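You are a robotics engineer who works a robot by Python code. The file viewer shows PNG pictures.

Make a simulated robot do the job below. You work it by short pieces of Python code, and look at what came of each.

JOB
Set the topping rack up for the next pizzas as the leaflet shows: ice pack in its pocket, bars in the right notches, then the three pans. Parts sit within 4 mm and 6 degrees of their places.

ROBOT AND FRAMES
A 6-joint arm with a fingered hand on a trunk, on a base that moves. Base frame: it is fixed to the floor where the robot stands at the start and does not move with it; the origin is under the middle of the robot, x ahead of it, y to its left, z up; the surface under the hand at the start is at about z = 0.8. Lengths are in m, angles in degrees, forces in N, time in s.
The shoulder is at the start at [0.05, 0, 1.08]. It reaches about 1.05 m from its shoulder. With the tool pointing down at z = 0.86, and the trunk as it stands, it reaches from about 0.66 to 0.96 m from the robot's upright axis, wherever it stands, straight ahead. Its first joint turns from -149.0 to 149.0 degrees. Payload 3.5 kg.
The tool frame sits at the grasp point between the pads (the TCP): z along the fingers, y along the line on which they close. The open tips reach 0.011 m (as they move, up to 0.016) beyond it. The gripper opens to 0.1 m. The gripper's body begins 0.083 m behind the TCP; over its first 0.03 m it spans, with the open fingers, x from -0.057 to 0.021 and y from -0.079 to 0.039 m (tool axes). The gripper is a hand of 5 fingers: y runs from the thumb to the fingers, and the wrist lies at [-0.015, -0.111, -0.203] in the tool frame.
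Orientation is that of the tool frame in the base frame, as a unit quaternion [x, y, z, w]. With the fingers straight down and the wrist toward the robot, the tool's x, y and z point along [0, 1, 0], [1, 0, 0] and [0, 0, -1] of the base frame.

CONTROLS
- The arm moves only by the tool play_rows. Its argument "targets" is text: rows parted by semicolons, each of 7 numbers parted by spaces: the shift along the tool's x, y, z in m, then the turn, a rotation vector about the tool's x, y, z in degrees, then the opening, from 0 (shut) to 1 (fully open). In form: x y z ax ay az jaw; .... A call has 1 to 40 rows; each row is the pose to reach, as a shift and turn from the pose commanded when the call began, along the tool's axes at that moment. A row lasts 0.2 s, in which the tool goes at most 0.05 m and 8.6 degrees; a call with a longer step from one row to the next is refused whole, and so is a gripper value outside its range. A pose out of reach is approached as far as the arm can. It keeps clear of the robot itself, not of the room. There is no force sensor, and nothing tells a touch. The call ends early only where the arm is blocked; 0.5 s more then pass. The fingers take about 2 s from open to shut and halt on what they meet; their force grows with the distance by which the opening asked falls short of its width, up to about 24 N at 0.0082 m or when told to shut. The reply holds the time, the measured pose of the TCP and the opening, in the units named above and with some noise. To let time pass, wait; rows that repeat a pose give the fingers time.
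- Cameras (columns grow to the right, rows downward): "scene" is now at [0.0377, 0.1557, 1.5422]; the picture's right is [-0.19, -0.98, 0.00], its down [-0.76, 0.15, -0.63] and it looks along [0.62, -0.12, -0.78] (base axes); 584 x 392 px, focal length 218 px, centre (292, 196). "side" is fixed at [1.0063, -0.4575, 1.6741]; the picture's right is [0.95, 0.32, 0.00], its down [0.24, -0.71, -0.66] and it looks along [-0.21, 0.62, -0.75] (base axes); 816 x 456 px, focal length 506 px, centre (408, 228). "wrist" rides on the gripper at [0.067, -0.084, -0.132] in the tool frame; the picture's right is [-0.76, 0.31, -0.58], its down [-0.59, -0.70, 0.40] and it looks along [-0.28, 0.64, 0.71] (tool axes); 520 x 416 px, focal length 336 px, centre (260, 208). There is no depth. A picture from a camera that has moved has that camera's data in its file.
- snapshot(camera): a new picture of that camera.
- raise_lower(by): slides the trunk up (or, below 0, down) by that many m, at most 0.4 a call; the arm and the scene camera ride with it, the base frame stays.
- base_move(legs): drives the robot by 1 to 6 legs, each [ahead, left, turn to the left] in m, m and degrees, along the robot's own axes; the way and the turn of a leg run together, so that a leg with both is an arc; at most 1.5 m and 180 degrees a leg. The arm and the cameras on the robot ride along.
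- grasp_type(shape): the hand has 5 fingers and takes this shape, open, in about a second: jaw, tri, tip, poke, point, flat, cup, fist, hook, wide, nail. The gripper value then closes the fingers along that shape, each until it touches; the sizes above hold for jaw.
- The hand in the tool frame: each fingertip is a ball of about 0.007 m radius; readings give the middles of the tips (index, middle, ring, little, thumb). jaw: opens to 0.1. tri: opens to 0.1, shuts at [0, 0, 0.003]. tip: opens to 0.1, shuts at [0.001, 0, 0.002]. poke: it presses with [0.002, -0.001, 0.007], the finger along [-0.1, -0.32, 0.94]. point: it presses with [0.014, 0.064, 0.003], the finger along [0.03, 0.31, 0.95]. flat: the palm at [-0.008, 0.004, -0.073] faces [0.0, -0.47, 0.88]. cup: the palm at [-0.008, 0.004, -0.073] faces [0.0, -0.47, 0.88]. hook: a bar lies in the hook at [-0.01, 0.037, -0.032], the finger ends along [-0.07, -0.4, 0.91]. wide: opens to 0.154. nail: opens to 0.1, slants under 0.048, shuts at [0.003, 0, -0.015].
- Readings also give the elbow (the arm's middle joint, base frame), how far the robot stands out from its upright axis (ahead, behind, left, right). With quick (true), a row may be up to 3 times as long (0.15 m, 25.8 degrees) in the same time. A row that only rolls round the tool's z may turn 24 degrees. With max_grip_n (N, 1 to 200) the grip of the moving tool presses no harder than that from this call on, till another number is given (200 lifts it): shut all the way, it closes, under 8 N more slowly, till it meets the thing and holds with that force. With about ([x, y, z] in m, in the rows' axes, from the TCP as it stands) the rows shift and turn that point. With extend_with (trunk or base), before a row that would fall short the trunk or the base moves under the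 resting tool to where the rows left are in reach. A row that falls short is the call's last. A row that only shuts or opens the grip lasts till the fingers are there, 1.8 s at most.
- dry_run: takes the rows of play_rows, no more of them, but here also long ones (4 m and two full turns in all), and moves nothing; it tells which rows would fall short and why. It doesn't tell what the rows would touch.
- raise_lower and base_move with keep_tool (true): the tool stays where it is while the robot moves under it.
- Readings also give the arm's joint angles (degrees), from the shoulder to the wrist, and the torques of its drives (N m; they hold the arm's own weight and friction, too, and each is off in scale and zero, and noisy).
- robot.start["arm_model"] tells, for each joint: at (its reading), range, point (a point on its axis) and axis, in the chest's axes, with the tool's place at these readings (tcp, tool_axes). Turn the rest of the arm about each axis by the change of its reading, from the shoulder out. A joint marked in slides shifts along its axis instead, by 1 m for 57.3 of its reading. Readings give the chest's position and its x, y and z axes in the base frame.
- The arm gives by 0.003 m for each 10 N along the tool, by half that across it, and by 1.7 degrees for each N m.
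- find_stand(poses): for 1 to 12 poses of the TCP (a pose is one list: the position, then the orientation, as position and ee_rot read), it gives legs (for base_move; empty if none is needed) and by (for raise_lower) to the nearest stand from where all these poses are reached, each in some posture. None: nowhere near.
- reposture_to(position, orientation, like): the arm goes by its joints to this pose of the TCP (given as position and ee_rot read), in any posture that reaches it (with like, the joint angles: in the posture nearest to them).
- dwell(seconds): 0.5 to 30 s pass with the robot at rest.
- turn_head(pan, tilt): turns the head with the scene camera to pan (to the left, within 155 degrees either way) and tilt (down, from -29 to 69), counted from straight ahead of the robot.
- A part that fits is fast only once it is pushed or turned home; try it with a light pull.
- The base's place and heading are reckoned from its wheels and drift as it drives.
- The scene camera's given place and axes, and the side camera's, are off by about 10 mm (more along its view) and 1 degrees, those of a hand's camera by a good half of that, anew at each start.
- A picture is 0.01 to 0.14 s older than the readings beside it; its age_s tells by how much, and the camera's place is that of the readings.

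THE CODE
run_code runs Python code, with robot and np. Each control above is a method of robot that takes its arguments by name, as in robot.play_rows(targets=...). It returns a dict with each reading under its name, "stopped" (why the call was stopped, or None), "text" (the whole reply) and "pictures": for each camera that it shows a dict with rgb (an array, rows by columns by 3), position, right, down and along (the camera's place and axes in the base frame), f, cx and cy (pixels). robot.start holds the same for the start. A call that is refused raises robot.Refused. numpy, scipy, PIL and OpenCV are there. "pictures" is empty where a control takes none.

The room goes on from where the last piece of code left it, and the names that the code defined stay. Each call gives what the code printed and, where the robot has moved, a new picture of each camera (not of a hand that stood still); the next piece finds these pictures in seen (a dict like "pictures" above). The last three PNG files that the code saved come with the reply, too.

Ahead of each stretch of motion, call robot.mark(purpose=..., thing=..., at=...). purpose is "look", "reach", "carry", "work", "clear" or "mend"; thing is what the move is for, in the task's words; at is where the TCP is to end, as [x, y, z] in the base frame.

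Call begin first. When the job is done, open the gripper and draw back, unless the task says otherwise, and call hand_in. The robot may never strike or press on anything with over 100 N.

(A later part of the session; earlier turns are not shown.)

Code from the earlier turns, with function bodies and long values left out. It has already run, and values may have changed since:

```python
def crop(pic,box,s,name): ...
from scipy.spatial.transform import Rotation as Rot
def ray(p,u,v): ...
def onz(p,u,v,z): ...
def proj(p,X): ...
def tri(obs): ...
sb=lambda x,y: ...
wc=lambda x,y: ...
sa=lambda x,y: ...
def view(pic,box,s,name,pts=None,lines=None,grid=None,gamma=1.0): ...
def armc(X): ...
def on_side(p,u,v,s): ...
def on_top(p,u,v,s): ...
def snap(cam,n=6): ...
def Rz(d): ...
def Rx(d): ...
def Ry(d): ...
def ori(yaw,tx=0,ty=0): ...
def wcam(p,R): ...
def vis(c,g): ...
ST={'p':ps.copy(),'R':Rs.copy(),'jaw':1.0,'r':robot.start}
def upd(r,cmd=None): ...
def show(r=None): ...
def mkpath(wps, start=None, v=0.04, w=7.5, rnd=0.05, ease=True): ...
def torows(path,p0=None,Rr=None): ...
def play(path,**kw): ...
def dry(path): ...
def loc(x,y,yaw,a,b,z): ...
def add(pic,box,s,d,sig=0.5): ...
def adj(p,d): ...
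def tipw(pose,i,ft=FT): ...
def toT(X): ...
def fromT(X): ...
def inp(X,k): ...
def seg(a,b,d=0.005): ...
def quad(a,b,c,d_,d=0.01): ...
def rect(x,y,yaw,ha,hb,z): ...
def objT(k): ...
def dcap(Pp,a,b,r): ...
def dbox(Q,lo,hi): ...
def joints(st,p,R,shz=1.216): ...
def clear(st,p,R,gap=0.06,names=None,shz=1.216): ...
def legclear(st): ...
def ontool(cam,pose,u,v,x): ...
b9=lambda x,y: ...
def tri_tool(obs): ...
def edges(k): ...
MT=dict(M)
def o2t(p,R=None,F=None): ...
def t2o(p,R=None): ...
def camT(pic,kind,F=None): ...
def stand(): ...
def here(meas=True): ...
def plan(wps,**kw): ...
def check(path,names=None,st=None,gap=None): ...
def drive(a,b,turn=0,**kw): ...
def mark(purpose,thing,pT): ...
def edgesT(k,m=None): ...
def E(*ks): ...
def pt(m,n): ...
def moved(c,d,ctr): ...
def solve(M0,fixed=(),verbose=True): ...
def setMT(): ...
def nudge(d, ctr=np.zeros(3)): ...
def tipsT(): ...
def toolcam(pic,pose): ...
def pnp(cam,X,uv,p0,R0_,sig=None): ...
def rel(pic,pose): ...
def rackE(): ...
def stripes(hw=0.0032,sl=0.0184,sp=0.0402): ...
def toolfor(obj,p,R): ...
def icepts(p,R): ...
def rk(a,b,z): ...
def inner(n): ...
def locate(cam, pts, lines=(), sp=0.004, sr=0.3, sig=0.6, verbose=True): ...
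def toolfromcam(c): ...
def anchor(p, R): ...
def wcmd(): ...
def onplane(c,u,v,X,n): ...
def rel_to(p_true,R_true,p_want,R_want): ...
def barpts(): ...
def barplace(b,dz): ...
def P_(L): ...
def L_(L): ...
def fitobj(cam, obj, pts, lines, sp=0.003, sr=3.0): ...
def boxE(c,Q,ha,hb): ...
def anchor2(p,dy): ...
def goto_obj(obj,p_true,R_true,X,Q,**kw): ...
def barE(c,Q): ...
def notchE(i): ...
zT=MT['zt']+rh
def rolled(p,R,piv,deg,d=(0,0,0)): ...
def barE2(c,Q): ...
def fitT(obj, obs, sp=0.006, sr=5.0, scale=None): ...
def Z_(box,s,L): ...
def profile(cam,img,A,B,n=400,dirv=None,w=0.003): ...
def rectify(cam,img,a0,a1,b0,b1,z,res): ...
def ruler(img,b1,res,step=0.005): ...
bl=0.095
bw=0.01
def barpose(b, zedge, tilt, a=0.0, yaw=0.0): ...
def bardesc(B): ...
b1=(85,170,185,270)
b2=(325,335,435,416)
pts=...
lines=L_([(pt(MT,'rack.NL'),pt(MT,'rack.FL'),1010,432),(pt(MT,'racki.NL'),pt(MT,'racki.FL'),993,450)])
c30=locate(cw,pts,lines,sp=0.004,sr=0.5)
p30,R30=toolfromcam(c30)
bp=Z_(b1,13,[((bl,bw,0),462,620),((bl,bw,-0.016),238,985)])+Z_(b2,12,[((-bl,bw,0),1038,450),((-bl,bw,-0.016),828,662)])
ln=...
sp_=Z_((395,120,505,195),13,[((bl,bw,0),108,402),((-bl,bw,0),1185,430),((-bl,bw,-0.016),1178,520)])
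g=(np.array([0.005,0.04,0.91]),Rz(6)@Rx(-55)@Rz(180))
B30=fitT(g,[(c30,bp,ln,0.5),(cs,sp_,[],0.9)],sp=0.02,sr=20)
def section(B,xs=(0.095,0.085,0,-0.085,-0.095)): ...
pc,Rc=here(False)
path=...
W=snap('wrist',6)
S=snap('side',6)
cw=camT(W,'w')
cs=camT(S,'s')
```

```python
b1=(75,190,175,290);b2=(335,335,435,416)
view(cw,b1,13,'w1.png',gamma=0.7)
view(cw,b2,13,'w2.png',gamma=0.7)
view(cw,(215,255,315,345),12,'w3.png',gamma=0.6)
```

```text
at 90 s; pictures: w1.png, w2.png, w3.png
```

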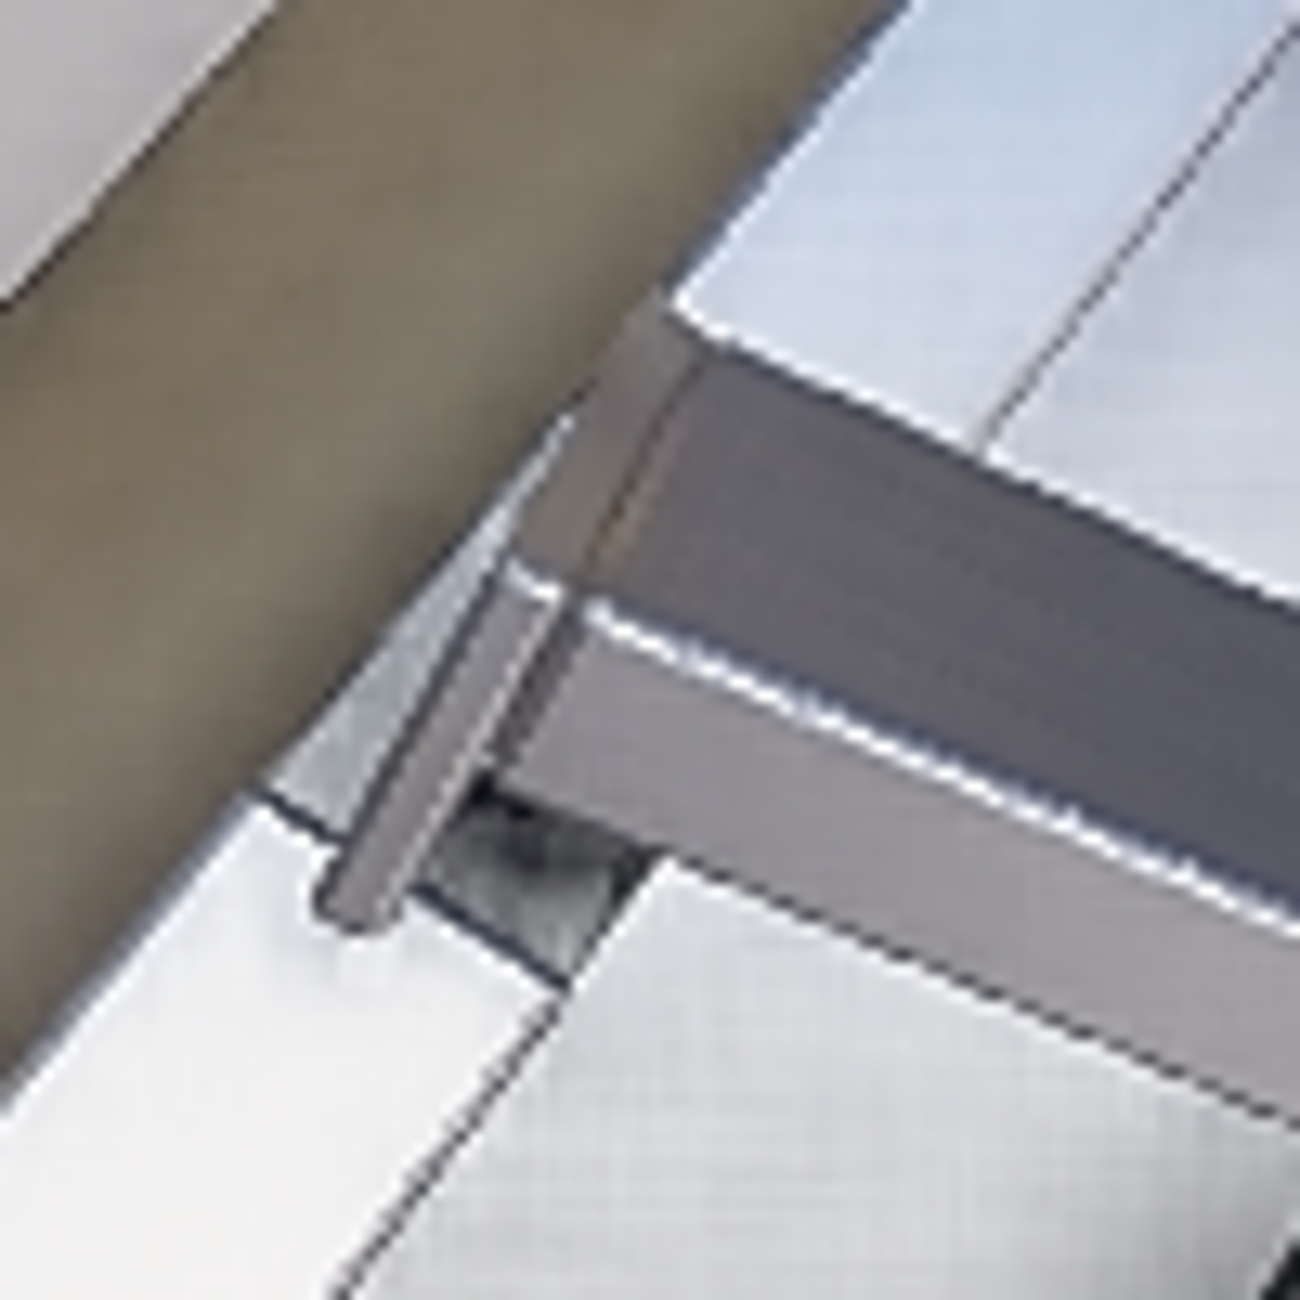

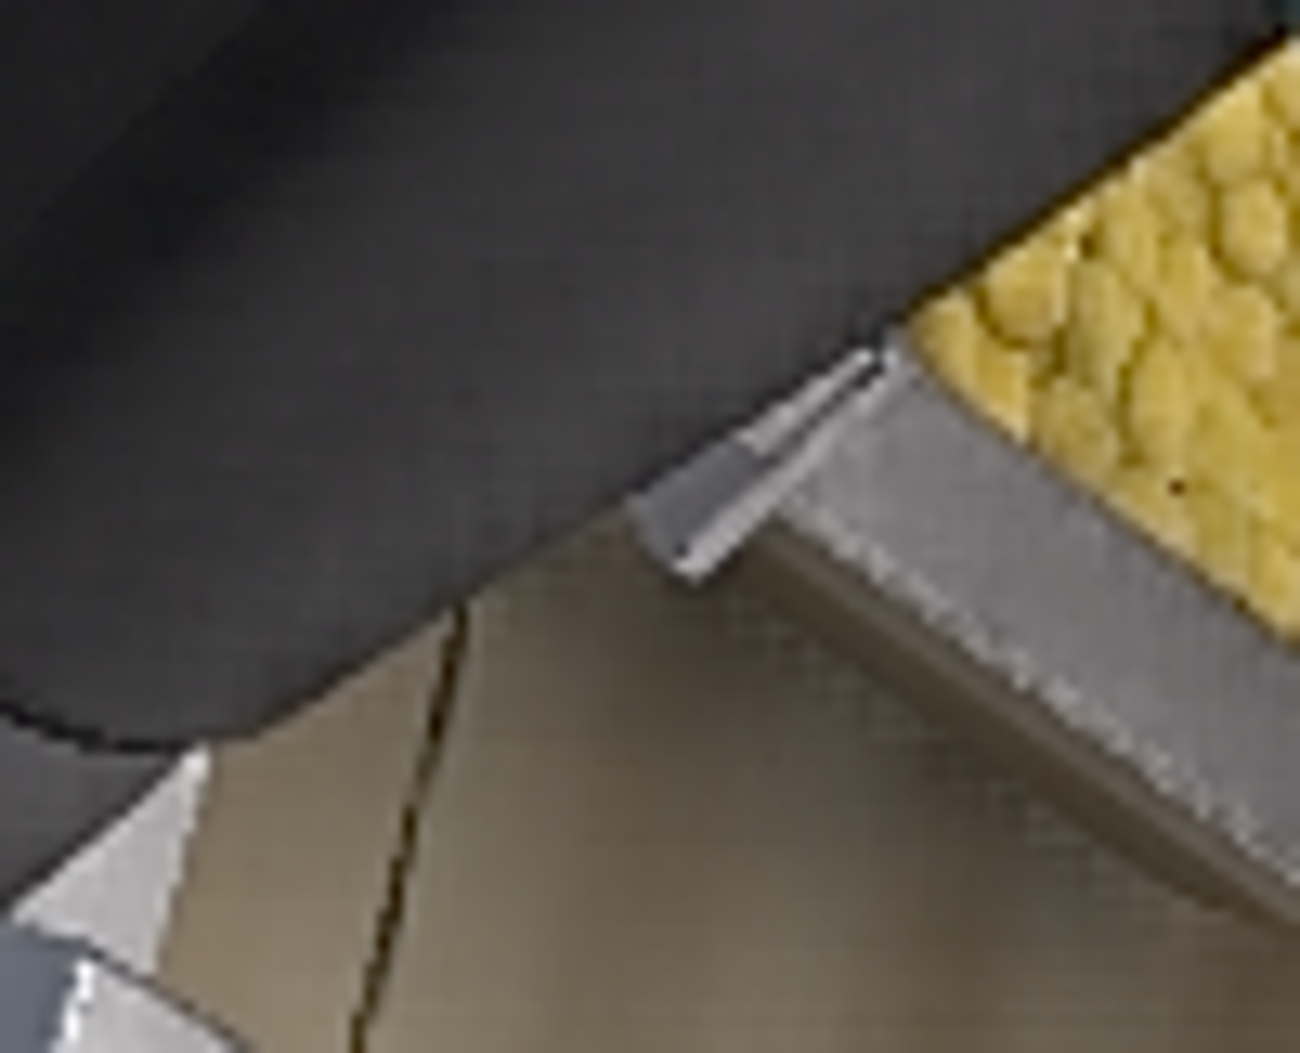

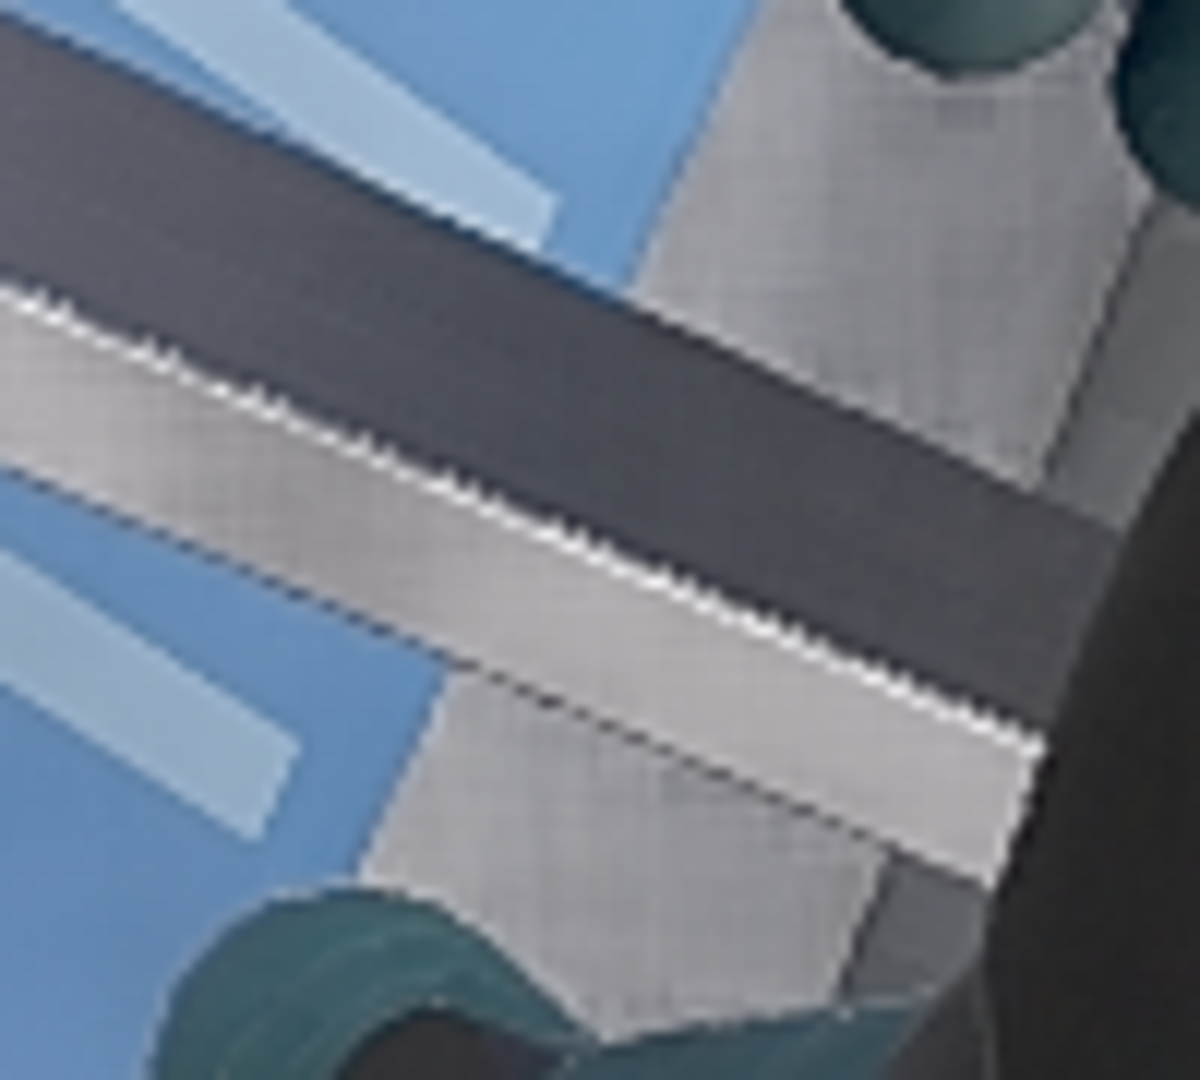

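```python
b3=(215,255,315,345)
pts=P_([(pt(MT,'rack.NL'),707,162),(pt(MT,'racki.NL'),724,227),(pt(MT,'tn.0'),510,404),(inner('tn.0'),560,443),(pt(MT,'tn.1'),446,482),(inner('tn.1'),500,521),(pt(MT,'tn.4'),133,866),(inner('tn.4'),209,906),(inner('tn.5'),98,1053)])+Z_(b1,13,[(pt(MT,'tn.3'),245,785),(inner('tn.3'),570,995)])+Z_(b2,13,[(inner('tf.3'),85,955)])
lines=L_([(pt(MT,'rack.NL'),pt(MT,'rack.FL'),993,430),(pt(MT,'racki.NL'),pt(MT,'racki.FL'),973,448)])
c31=locate(cw,pts,lines,sp=0.004,sr=0.5);p31,R31=toolfromcam(c31);print(p31,here()[0],here(False)[0],np.degrees(Rot.from_matrix(R31@here(False)[1].T).as_rotvec()))
bp=Z_(b1,13,[((bl,bw,0),503,560),((bl,bw,-0.016),312,912),((bl,-bw,0),648,290)])+Z_(b2,13,[((-bl,bw,-0.016),700,585)])
TR=((bl,bw,0),(-bl,bw,0));TL=((bl,-bw,0),(-bl,-bw,0));BR=((bl,bw,-0.008),(-bl,bw,-0.008))
ln=Z_(b1,13,[(*TR,1295,922),(*TL,730,340),(*TL,1298,603),(*BR,1295,1127),(*BR,490,785)])+Z_(b3,12,[(*TR,1040,745),(*TL,1115,528),(*BR,990,888)])+Z_(b2,13,[(*BR,770,455)])
sp_=Z_((395,120,505,195),13,[((bl,bw,0),103,420),((-bl,bw,0),1168,405),((-bl,bw,-0.016),1165,505)])
B31=fitT(B30,[(c31,bp,ln,0.5),(cs,sp_,[],0.9)],sp=0.02,sr=20)
bardesc(B31);section(B31)
view(c31,(0,0,520,416),2.8,'w.png',lines=rackE()+barE2(*B31))
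view(cs,(395,120,505,195),13,'s.png',lines=barE2(*B31),gamma=0.8)
st=stand()
for tx in(0,10,15,20,25,30,35):
    print(tx,clear(st,[0.0,0.044,0.908],ori(101,tx),0.04),clear(st,[0.0,0.083,0.895],ori(91,tx-25),0.02))
```

```text
shift mm [ 3.3  0.7 -4.3] turn [0.07 0.09 0.35] rms 0.72 sd [0.7 0.6 0.6]
[ 0.4  0.   0.7 -0.6 -1.3  0.8 -0.7  1.5 -0.3 -0.6  0.4  0.5 -1.3 -1.1  0.2  0.8  0.4  0.6  0.5 -0.5  0.3 -0.8  0.  -0.3  0.6 -0.9]
[-0.0121  0.0439  0.9178] [-0.0146  0.0428  0.9207] [-0.0129  0.044   0.9175] [0.1425 0.2121 0.5993]
sd [0.1 0.2 0.8] [0.68 0.27 0.41] scale [-0.  0.] [0. 0.] [ 0.   1.2 -0.5 -0.2 -0.4  0.7  0.6 -1.1  0.2  0.7 -0.1  0.5  0.9 -0.5 -0.5  0.1 -0.6 -0.2 -0.8  0.3  0.4  0.4 -0.4]
centre [0.0034 0.0457 0.908 ] yaw 10.0 pitch(near up) -0.15 roll(left low) 40.93
near tab bottom L/R [-0.0896  0.0263 -0.0042] [-0.087   0.0114  0.0089] under L/R [-0.0805  0.0319  0.0004] [-0.0779  0.017   0.0135]
far tab bottom L/R [ 0.0975  0.0593 -0.0037] [0.1001 0.0444 0.0094] under L/R [0.0869 0.0614 0.0008] [0.0895 0.0465 0.0139]
x 0.095 TL(a -91.5 b 36.6 z 7.9) TR(a -88.9 b 21.7 z 21.0) BR(a -87.7 b 15.3 z 13.5) BL(a -90.3 b 30.2 z 0.4)
x 0.085 TL(a -81.6 b 38.3 z 7.9) TR(a -79.0 b 23.5 z 21.0) BR(a -77.9 b 17.0 z 13.5) BL(a -80.5 b 31.9 z 0.4)
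x 0 TL(a 2.1 b 53.1 z 8.2) TR(a 4.7 b 38.2 z 21.3) BR(a 5.8 b 31.8 z 13.7) BL(a 3.2 b 46.7 z 0.6)
x -0.085 TL(a 85.8 b 67.9 z 8.4) TR(a 88.4 b 53.0 z 21.5) BR(a 89.5 b 46.5 z 13.9) BL(a 86.9 b 61.4 z 0.8)
x -0.095 TL(a 95.6 b 69.6 z 8.4) TR(a 98.2 b 54.7 z 21.5) BR(a 99.4 b 48.3 z 14.0) BL(a 96.8 b 63.1 z 0.8)
0 {'L': np.float64(0.782), 'j5': 37, 'j6': 75, 'j7': -83, 'leaf': (32, 'slide'), 'rack': (43, 'fing')} {'L': np.float64(0.765), 'j5': 65, 'j6': 64, 'j7': -92, 'leaf': (-26, 'slide'), 'rack': (34, 'fing'), 'ice': (51, 'thumb')}
10 {'L': np.float64(0.791), 'j5': 26, 'j6': 76, 'j7': -77, 'leaf': (44, 'slide'), 'rack': (41, 'fing')} {'L': np.float64(0.768), 'j5': 53, 'j6': 64, 'j7': -84, 'leaf': (-6, 'slide'), 'rack': (34, 'fing'), 'ice': (54, 'thumb')}
15 {'L': np.float64(0.796), 'j5': 21, 'j6': 78, 'j7': -75, 'leaf': (48, 'slide'), 'rack': (40, 'fing')} {'L': np.float64(0.772), 'j5': 47, 'j6': 64, 'j7': -80, 'leaf': (4, 'slide'), 'rack': (33, 'fing'), 'ice': (55, 'thumb')}
20 {'L': np.float64(0.802), 'j5': 16, 'j6': 79, 'j7': -72, 'leaf': (50, 'slide'), 'rack': (39, 'fing'), 'ice': (59, 'fing')} {'L': np.float64(0.777), 'j5': 41, 'j6': 65, 'j7': -76, 'leaf': (12, 'slide'), 'rack': (32, 'fing'), 'ice': (55, 'fing')}
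25 {'L': np.float64(0.809), 'j5': 11, 'j6': 80, 'j7': -70, 'leaf': (51, 'slide'), 'rack': (38, 'fing'), 'ice': (57, 'fing')} {'L': np.float64(0.783), 'j5': 35, 'j6': 67, 'j7': -72, 'leaf': (20, 'slide'), 'rack': (32, 'fing'), 'ice': (54, 'fing')}
30 {'L': np.float64(0.816), 'j5': 6, 'j6': 82, 'j7': -68, 'leaf': (51, 'slide'), 'rack': (37, 'fing'), 'ice': (55, 'fing')} {'L': np.float64(0.79), 'j5': 30, 'j6': 68, 'j7': -69, 'leaf': (27, 'slide'), 'rack': (31, 'fing'), 'ice': (52, 'fing')}
35 {'L': np.float64(0.825), 'j5': 2, 'j6': 84, 'j7': -66, 'leaf': (50, 'slide'), 'rack': (36, 'fing'), 'ice': (53, 'fing')} {'L': np.float64(0.799), 'j5': 25, 'j6': 70, 'j7': -66, 'leaf': (32, 'slide'), 'rack': (30, 'fing'), 'ice': (51, 'fing')}
at 90 s; pictures: w.png, s.png
```

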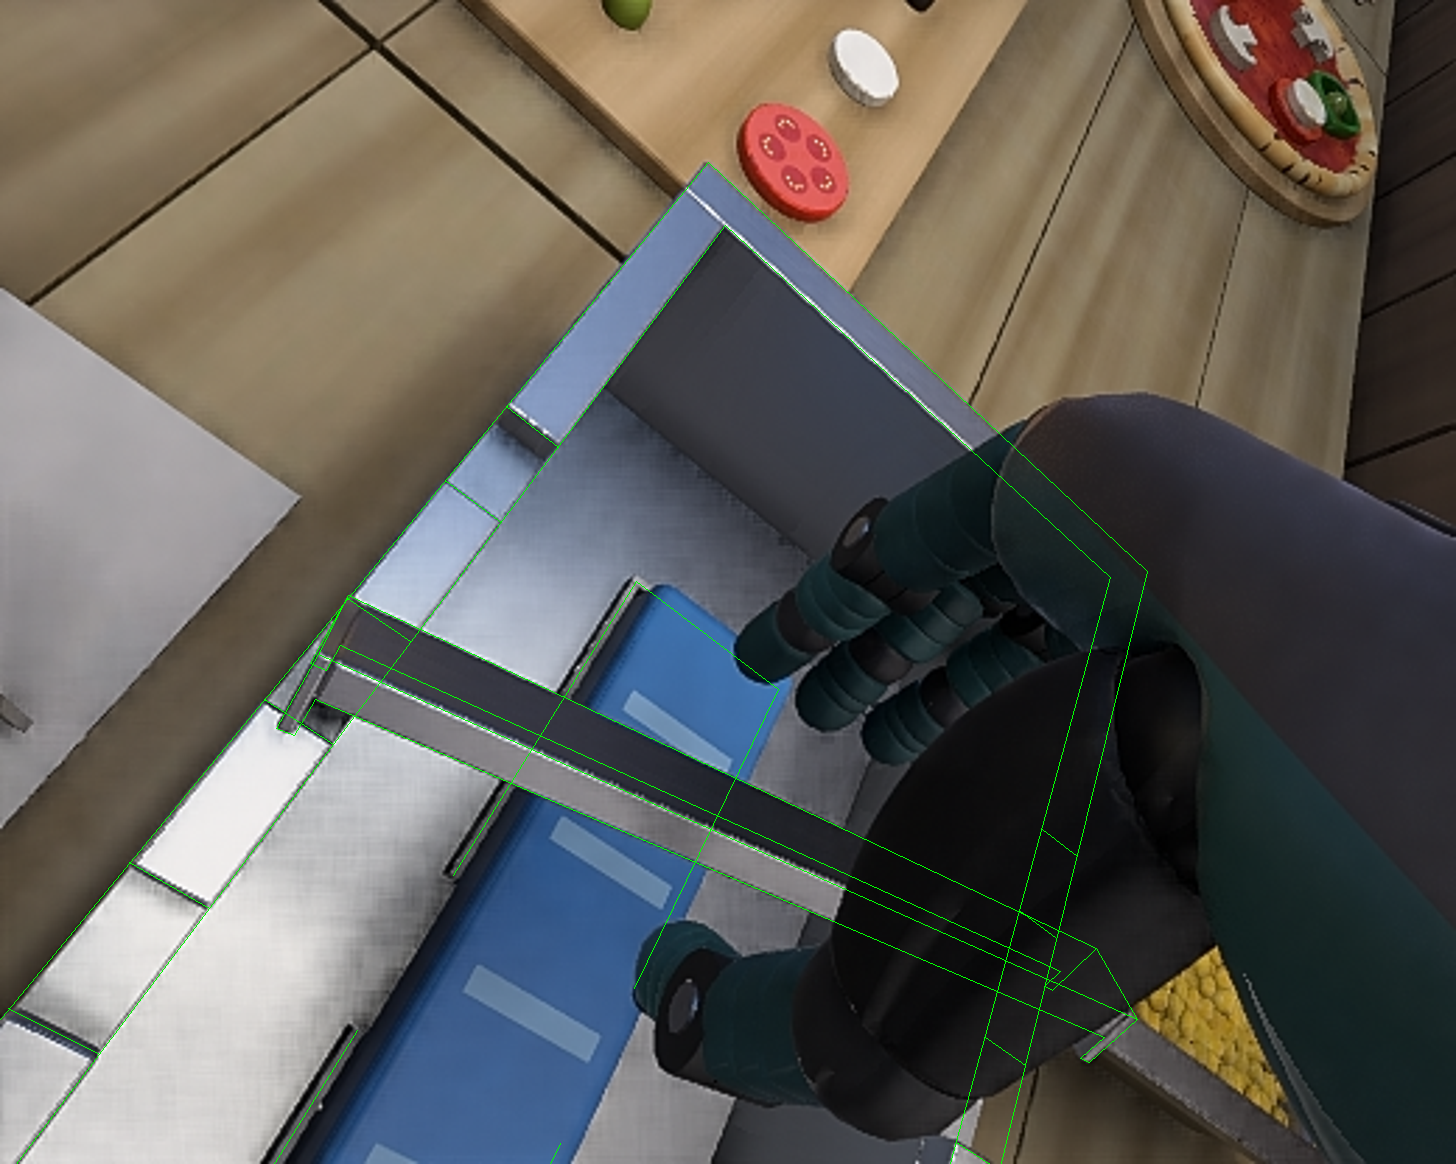

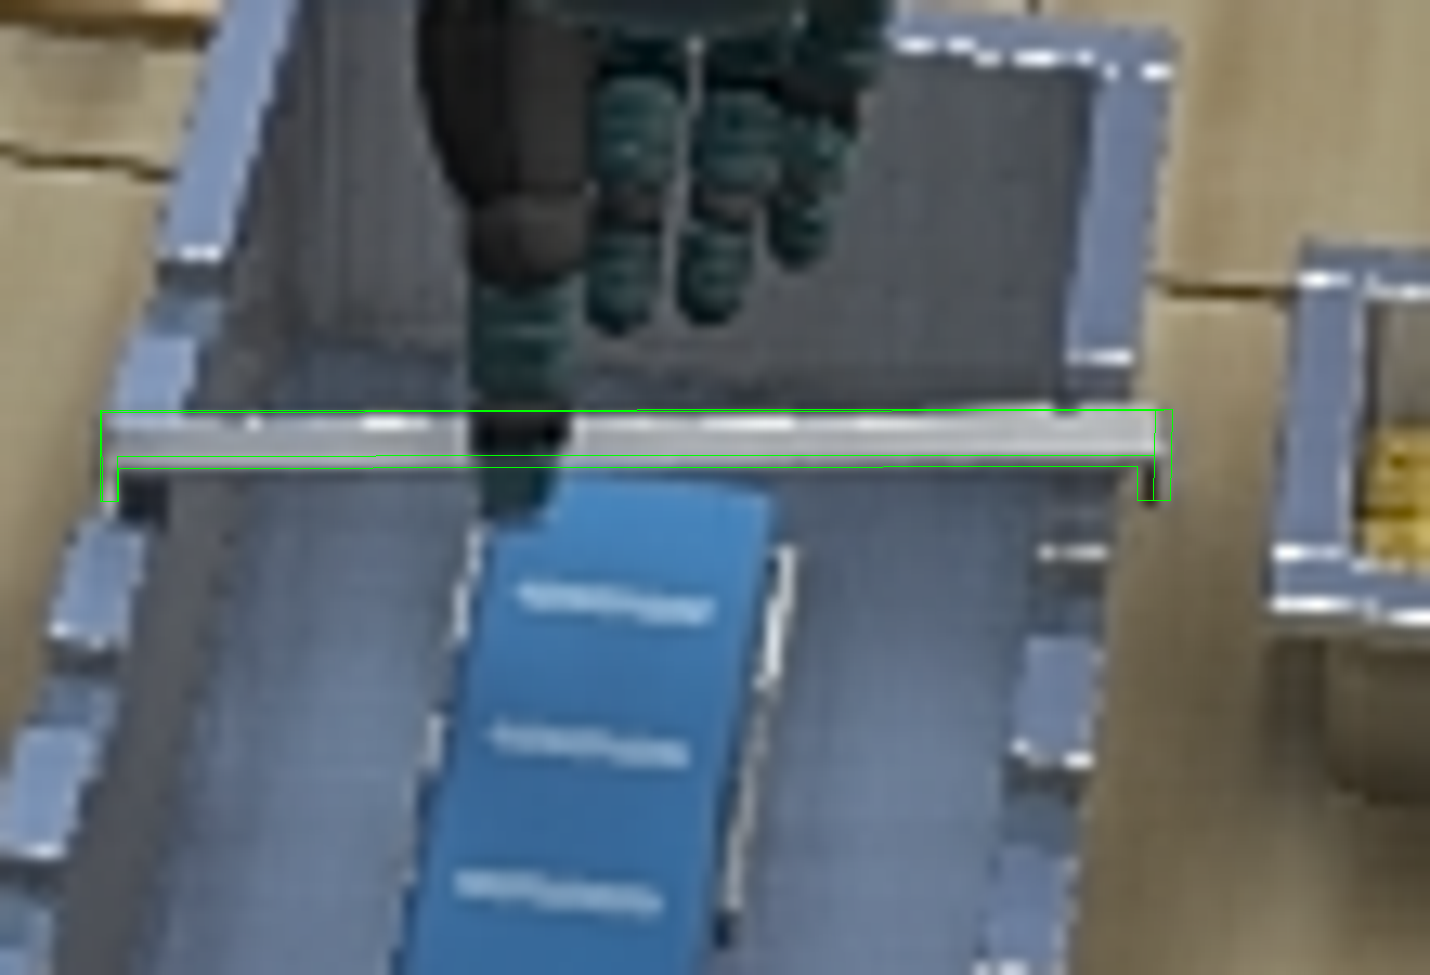

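```python
def brief(c): return 'L%.3f j6 %d j7 %d '%(c['L'],c['j6'],c['j7'])+' '.join('%s %d%s'%(k_,v[0],v[1][:3]) for k_,v in c.items() if k_ in('leaf','mill','wall'))
for st in [(-0.712,-0.391,-9),(-0.67,-0.37,-9),(-0.66,-0.35,-9),(-0.64,-0.36,-9),(-0.68,-0.33,-9)]:
    print(st,legclear(st))
    for nm,p,R in [('pick',[0.003,0.046,0.906],ori(102,41)),('n1 t12',[0,0.083,0.897],ori(92,12)),('n1',[0,0.083,0.892],ori(92,0)),('n3',[0,-0.025,0.892],ori(92,0)),('A',[-0.2024,-0.515,0.8145],ori(89,0))]:
        print('   ',nm,brief(clear(st,p,R,0.03)))
```

```text
(-0.712, -0.391, -9) 123
    pick L0.838 j6 86 j7 -65 leaf 45sli
    n1 t12 L0.803 j6 72 j7 -66 leaf 36sli
    n1 L0.785 j6 67 j7 -73 leaf 18sli
    n3 L0.740 j6 71 j7 -80 leaf 19sli
    A L0.561 j6 87 j7 -122 mill 33wri
(-0.67, -0.37, -9) 87
    pick L0.792 j6 86 j7 -65 leaf 46sli
    n1 t12 L0.756 j6 71 j7 -65 leaf 37sli
    n1 L0.739 j6 67 j7 -74 leaf 20sli
    n3 L0.694 j6 71 j7 -81 leaf 21sli
    A L0.535 j6 88 j7 -126 mill 33wri
(-0.66, -0.35, -9) 84
    pick L0.772 j6 85 j7 -65 leaf 46sli
    n1 t12 L0.737 j6 71 j7 -66 leaf 38sli
    n1 L0.721 j6 67 j7 -75 leaf 21sli
    n3 L0.678 j6 71 j7 -82 leaf 21sli
    A L0.537 j6 90 j7 -128 mill 33wri
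(-0.64, -0.36, -9) 62
    pick L0.762 j6 85 j7 -64 leaf 47sli
    n1 t12 L0.726 j6 71 j7 -65 leaf 38sli
    n1 L0.708 j6 66 j7 -74 leaf 21sli
    n3 L0.663 j6 70 j7 -81 leaf 22sli
    A L0.516 j6 89 j7 -128 mill 33wri
(-0.68, -0.33, -9) 110
    pick L0.776 j6 85 j7 -67 leaf 46sli
    n1 t12 L0.745 j6 72 j7 -68 leaf 37sli
    n1 L0.729 j6 68 j7 -77 leaf 20sli
    n3 L0.690 j6 73 j7 -84 leaf 21sli
    A L0.563 j6 91 j7 -128 mill 33wri
at 90 s; pictures: none, as the robot has not moved
```

```python
pw_t,Rw_t=toolfor((np.array([-0.001,-0.001,0.007]),np.diag([1.,-1,-1])),B31[0]+[0,0.0015,-0.002],B31[1]);print(pw_t,np.round(Rw_t,3),np.round(ori(100,41),3))
mark('mend','first bar',pw_t)
pc0,Rc0=here(False)
drive(-0.68,-0.345,keep_tool=True);show()
print(here()[0],pc0)
W1=snap('wrist',4);cw1=camT(W1,'w')
view(cw1,(0,0,520,416),2.8,'w.png',lines=rackE())
```

```text
[0.0015 0.0522 0.9106] [[-0.985 -0.129  0.116]
 [-0.174  0.744 -0.645]
 [-0.003 -0.655 -0.755]] [[-0.985 -0.131  0.114]
 [-0.174  0.743 -0.646]
 [ 0.    -0.656 -0.755]]
leg [0.0244 0.0509]
None stand [-0.6873 -0.3434 -8.9035]
  stopped None
  time 92.0
  position [0.7693, 0.4233, 0.9208]
  ee_rot [-0.084, 0.993, -0.081, 0.003]
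  finger_gap 0.0523
  fingertips [[0.0063, 0.0317, 0.0038], [-0.0106, 0.0326, 0.0036], [-0.0273, 0.0324, 0.0014], [-0.0418, 0.0329, -0.0132], [0.0002, -0.0324, 0.0028]]
  joint angles [-35.1, 83.8, 0.0, 13.6, 26.3, -73.1, -69.4]
  joint torques [0.0, 19.56, 0.08, -2.58, 0.6, 0.17, 0.11]
  trunk travel left (down, up) [-0.712, -0.002]
  robot x, y, heading [0.1678, -0.0661, 0.3]
  chest position [0.1701, -0.0639, 1.2174]
[-0.0153  0.0435  0.9208] [-0.0129  0.044   0.9175]
at 92 s; pictures: scene, wrist, side, w.png
```

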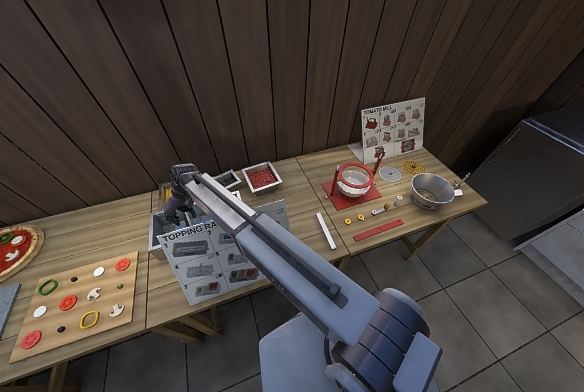

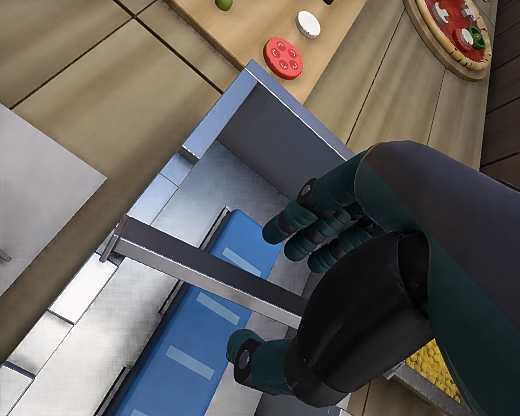

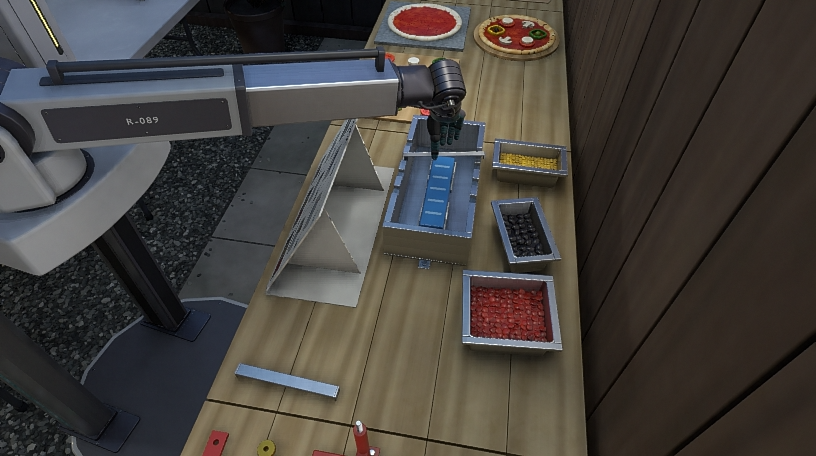

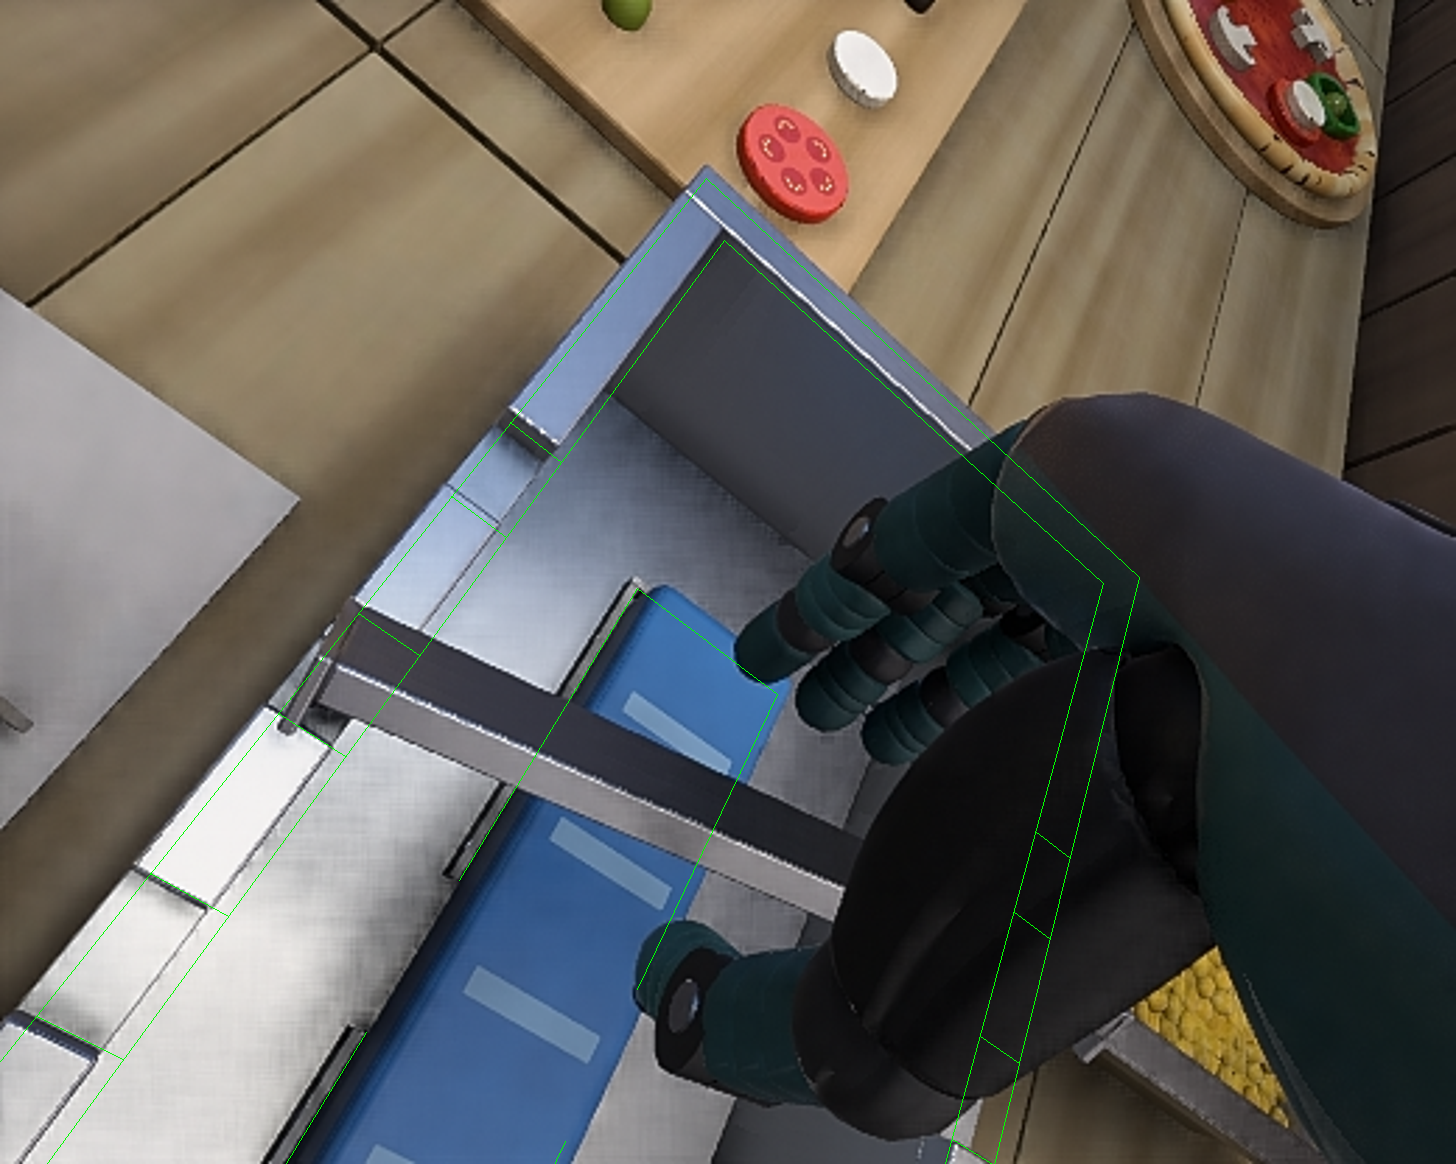

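```python
ST['p'],ST['R']=t2o(pc0,Rc0)
pw,Rw=rel_to(p31,R31,pw_t,Rw_t)
path=plan([(pw,Rw,0.46)],v=0.02,w=6)
check(path,gap=0.046);print(robot.dry_run(targets=torows(path))['text'][:60])
play(path);show()
W=snap('wrist',6);S=snap('side',6)
cw=camT(W,'w');cs=camT(S,'s')
view(cw,(0,0,520,416),2.8,'w.png')
view(cs,(395,120,505,195),13,'s.png',gamma=0.8)
```

```text
rows 8 L 0.726 0.791 j6 74 85 j7 -69 -64 {'leaf': (49, 'slide', 7), 'rack': (34, 'fing', 7), 'ice': (51, 'fing', 7)}
every row is in reach
fingertips at the last pose, as now be
err mm [-2.1 -1.3  5.9] deg [0.09 0.22 0.06]
  stopped None
  time 94.0
  position [0.7815, 0.4333, 0.9162]
  ee_rot [-0.152, 0.924, -0.344, 0.061]
  finger_gap 0.0463
  fingertips [[0.0058, 0.03, 0.0044], [-0.0109, 0.0295, 0.004], [-0.0269, 0.031, 0.0014], [-0.0419, 0.0317, -0.012], [0.0004, -0.0314, 0.0031]]
  joint angles [-44.0, 84.5, 0.0, 17.5, -3.6, -85.7, -64.1]
  joint torques [0.31, 21.3, 0.47, -2.18, 0.0, -0.03, 0.05]
  trunk travel left (down, up) [-0.712, -0.002]
  robot x, y, heading [0.1677, -0.0662, 0.3]
  chest position [0.17, -0.0638, 1.2174]
at 94 s; pictures: scene, wrist, side, w.png, s.png
```

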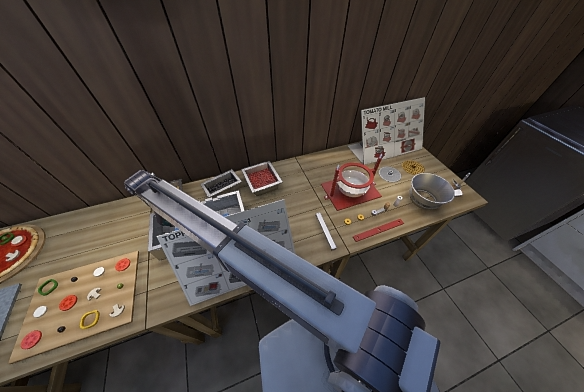

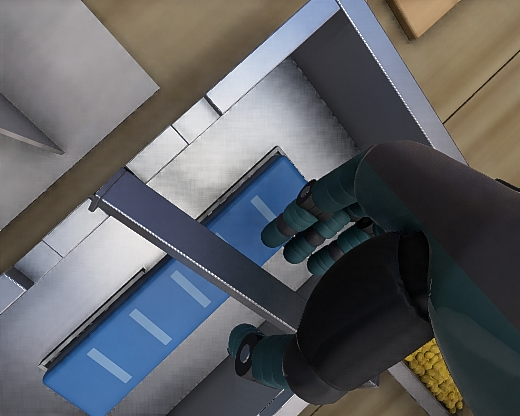

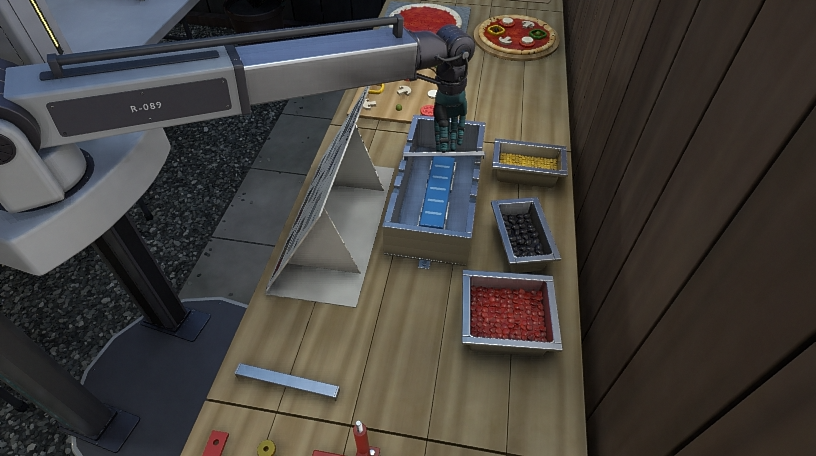

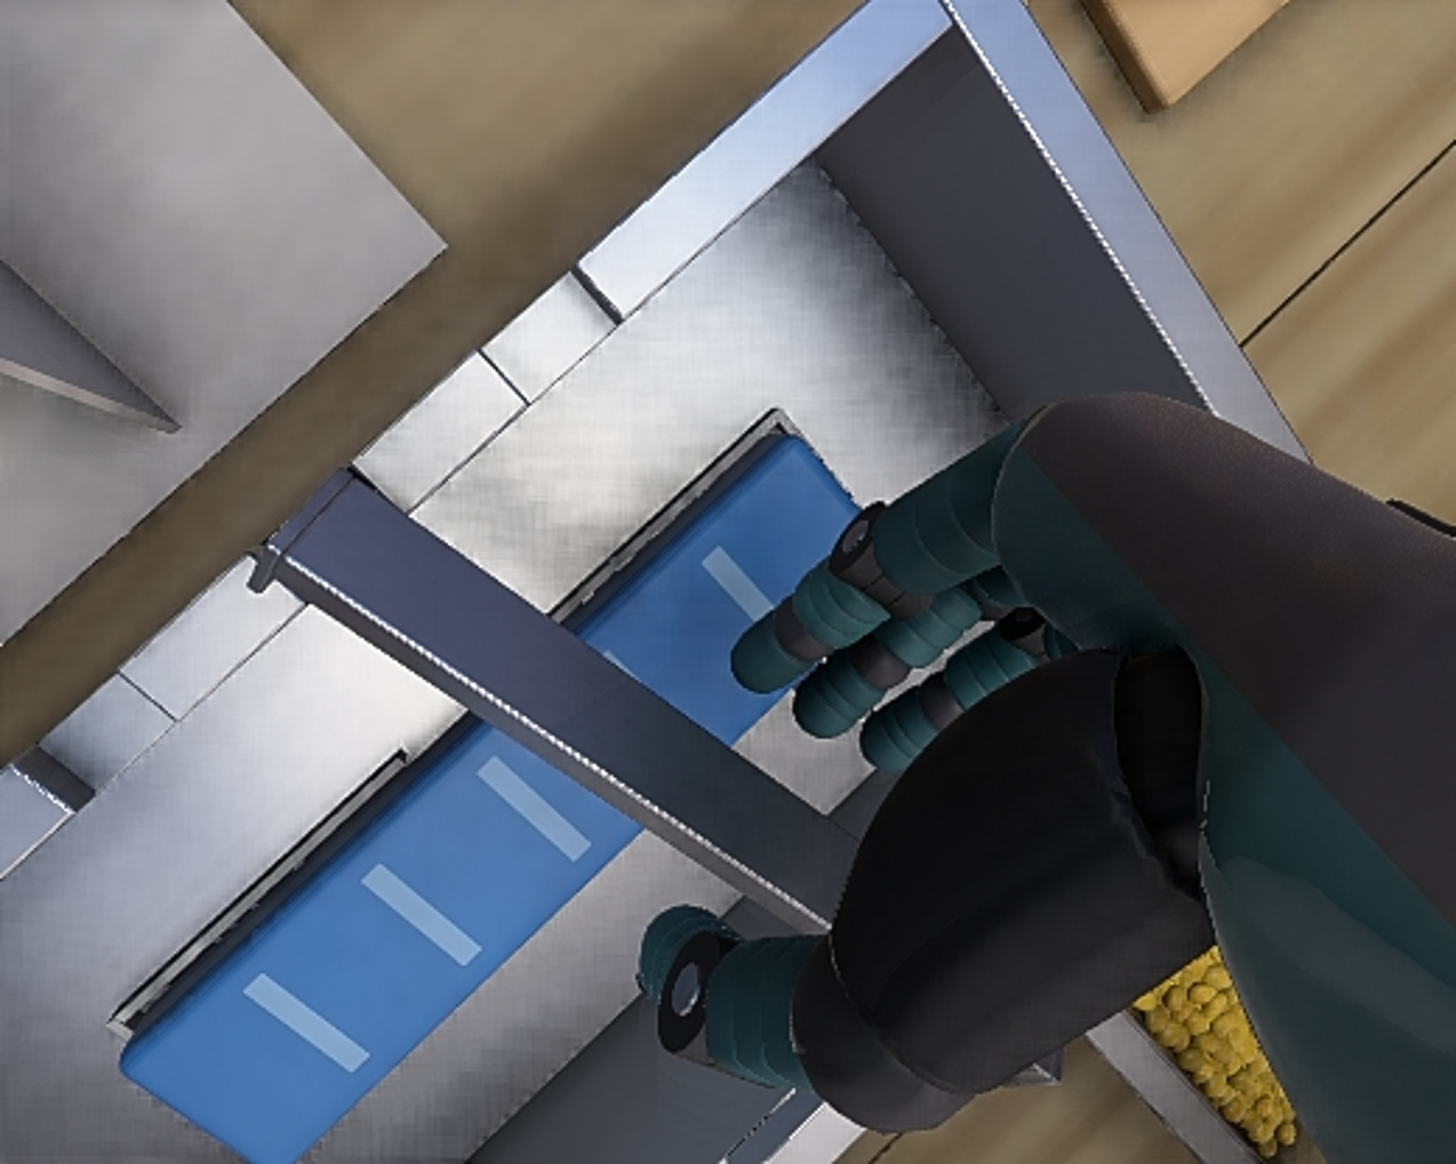

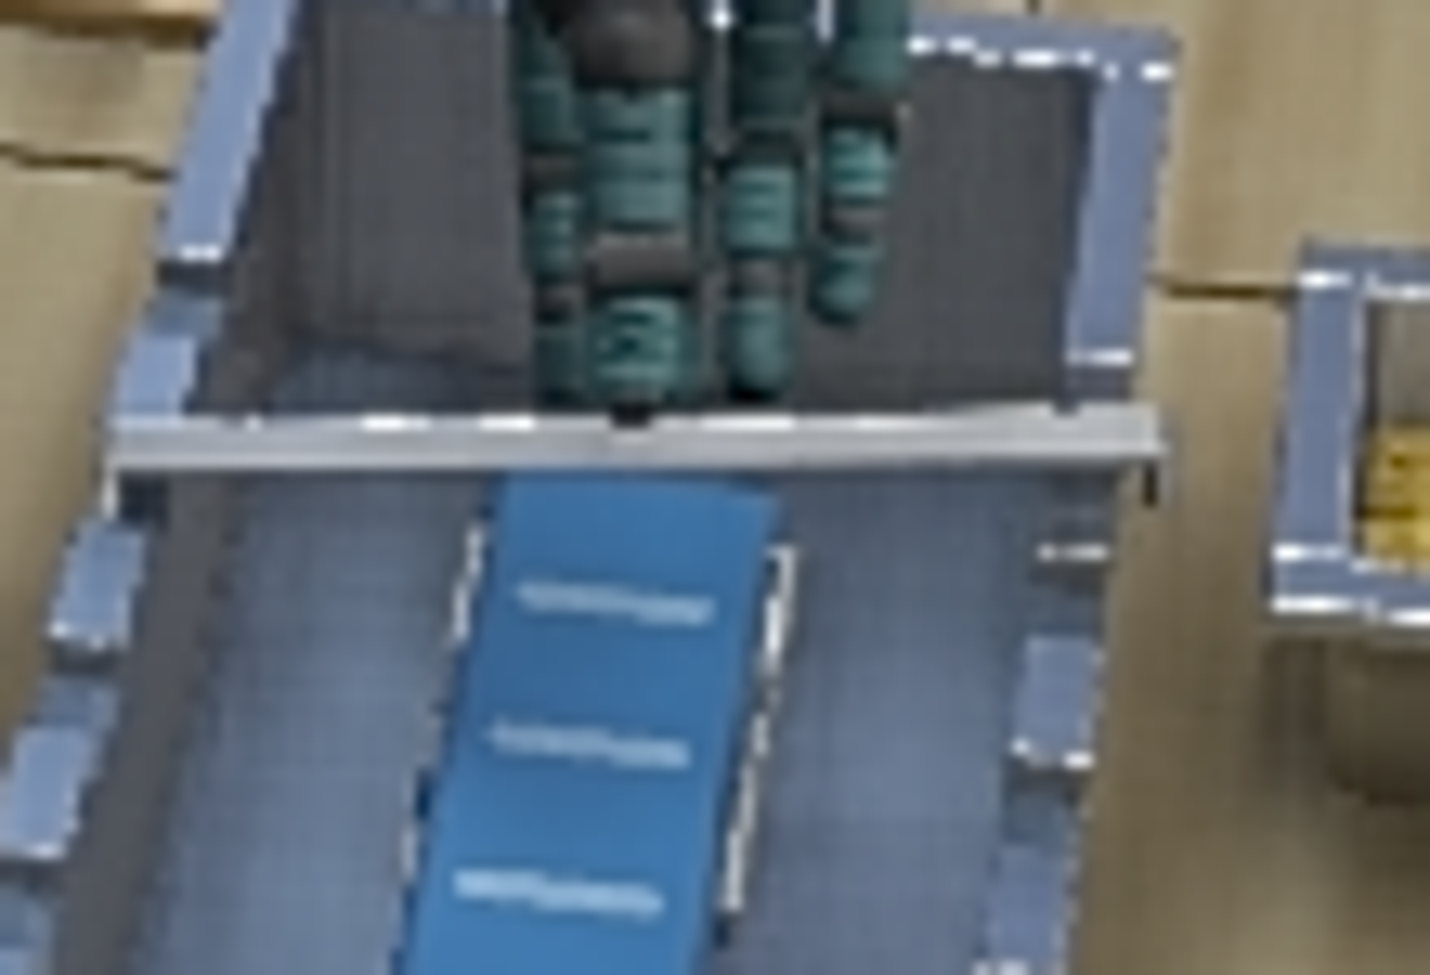

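```python
d1=(70,140,170,240);d2=(160,70,240,160);d3=(240,350,400,416)
view(cw,d1,13,'w1.png',gamma=0.8)
view(cw,d2,14,'w2.png',gamma=1.2)
view(cw,d3,9,'w3.png',gamma=0.7)
```

```text
at 94 s; pictures: w1.png, w2.png, w3.png
```

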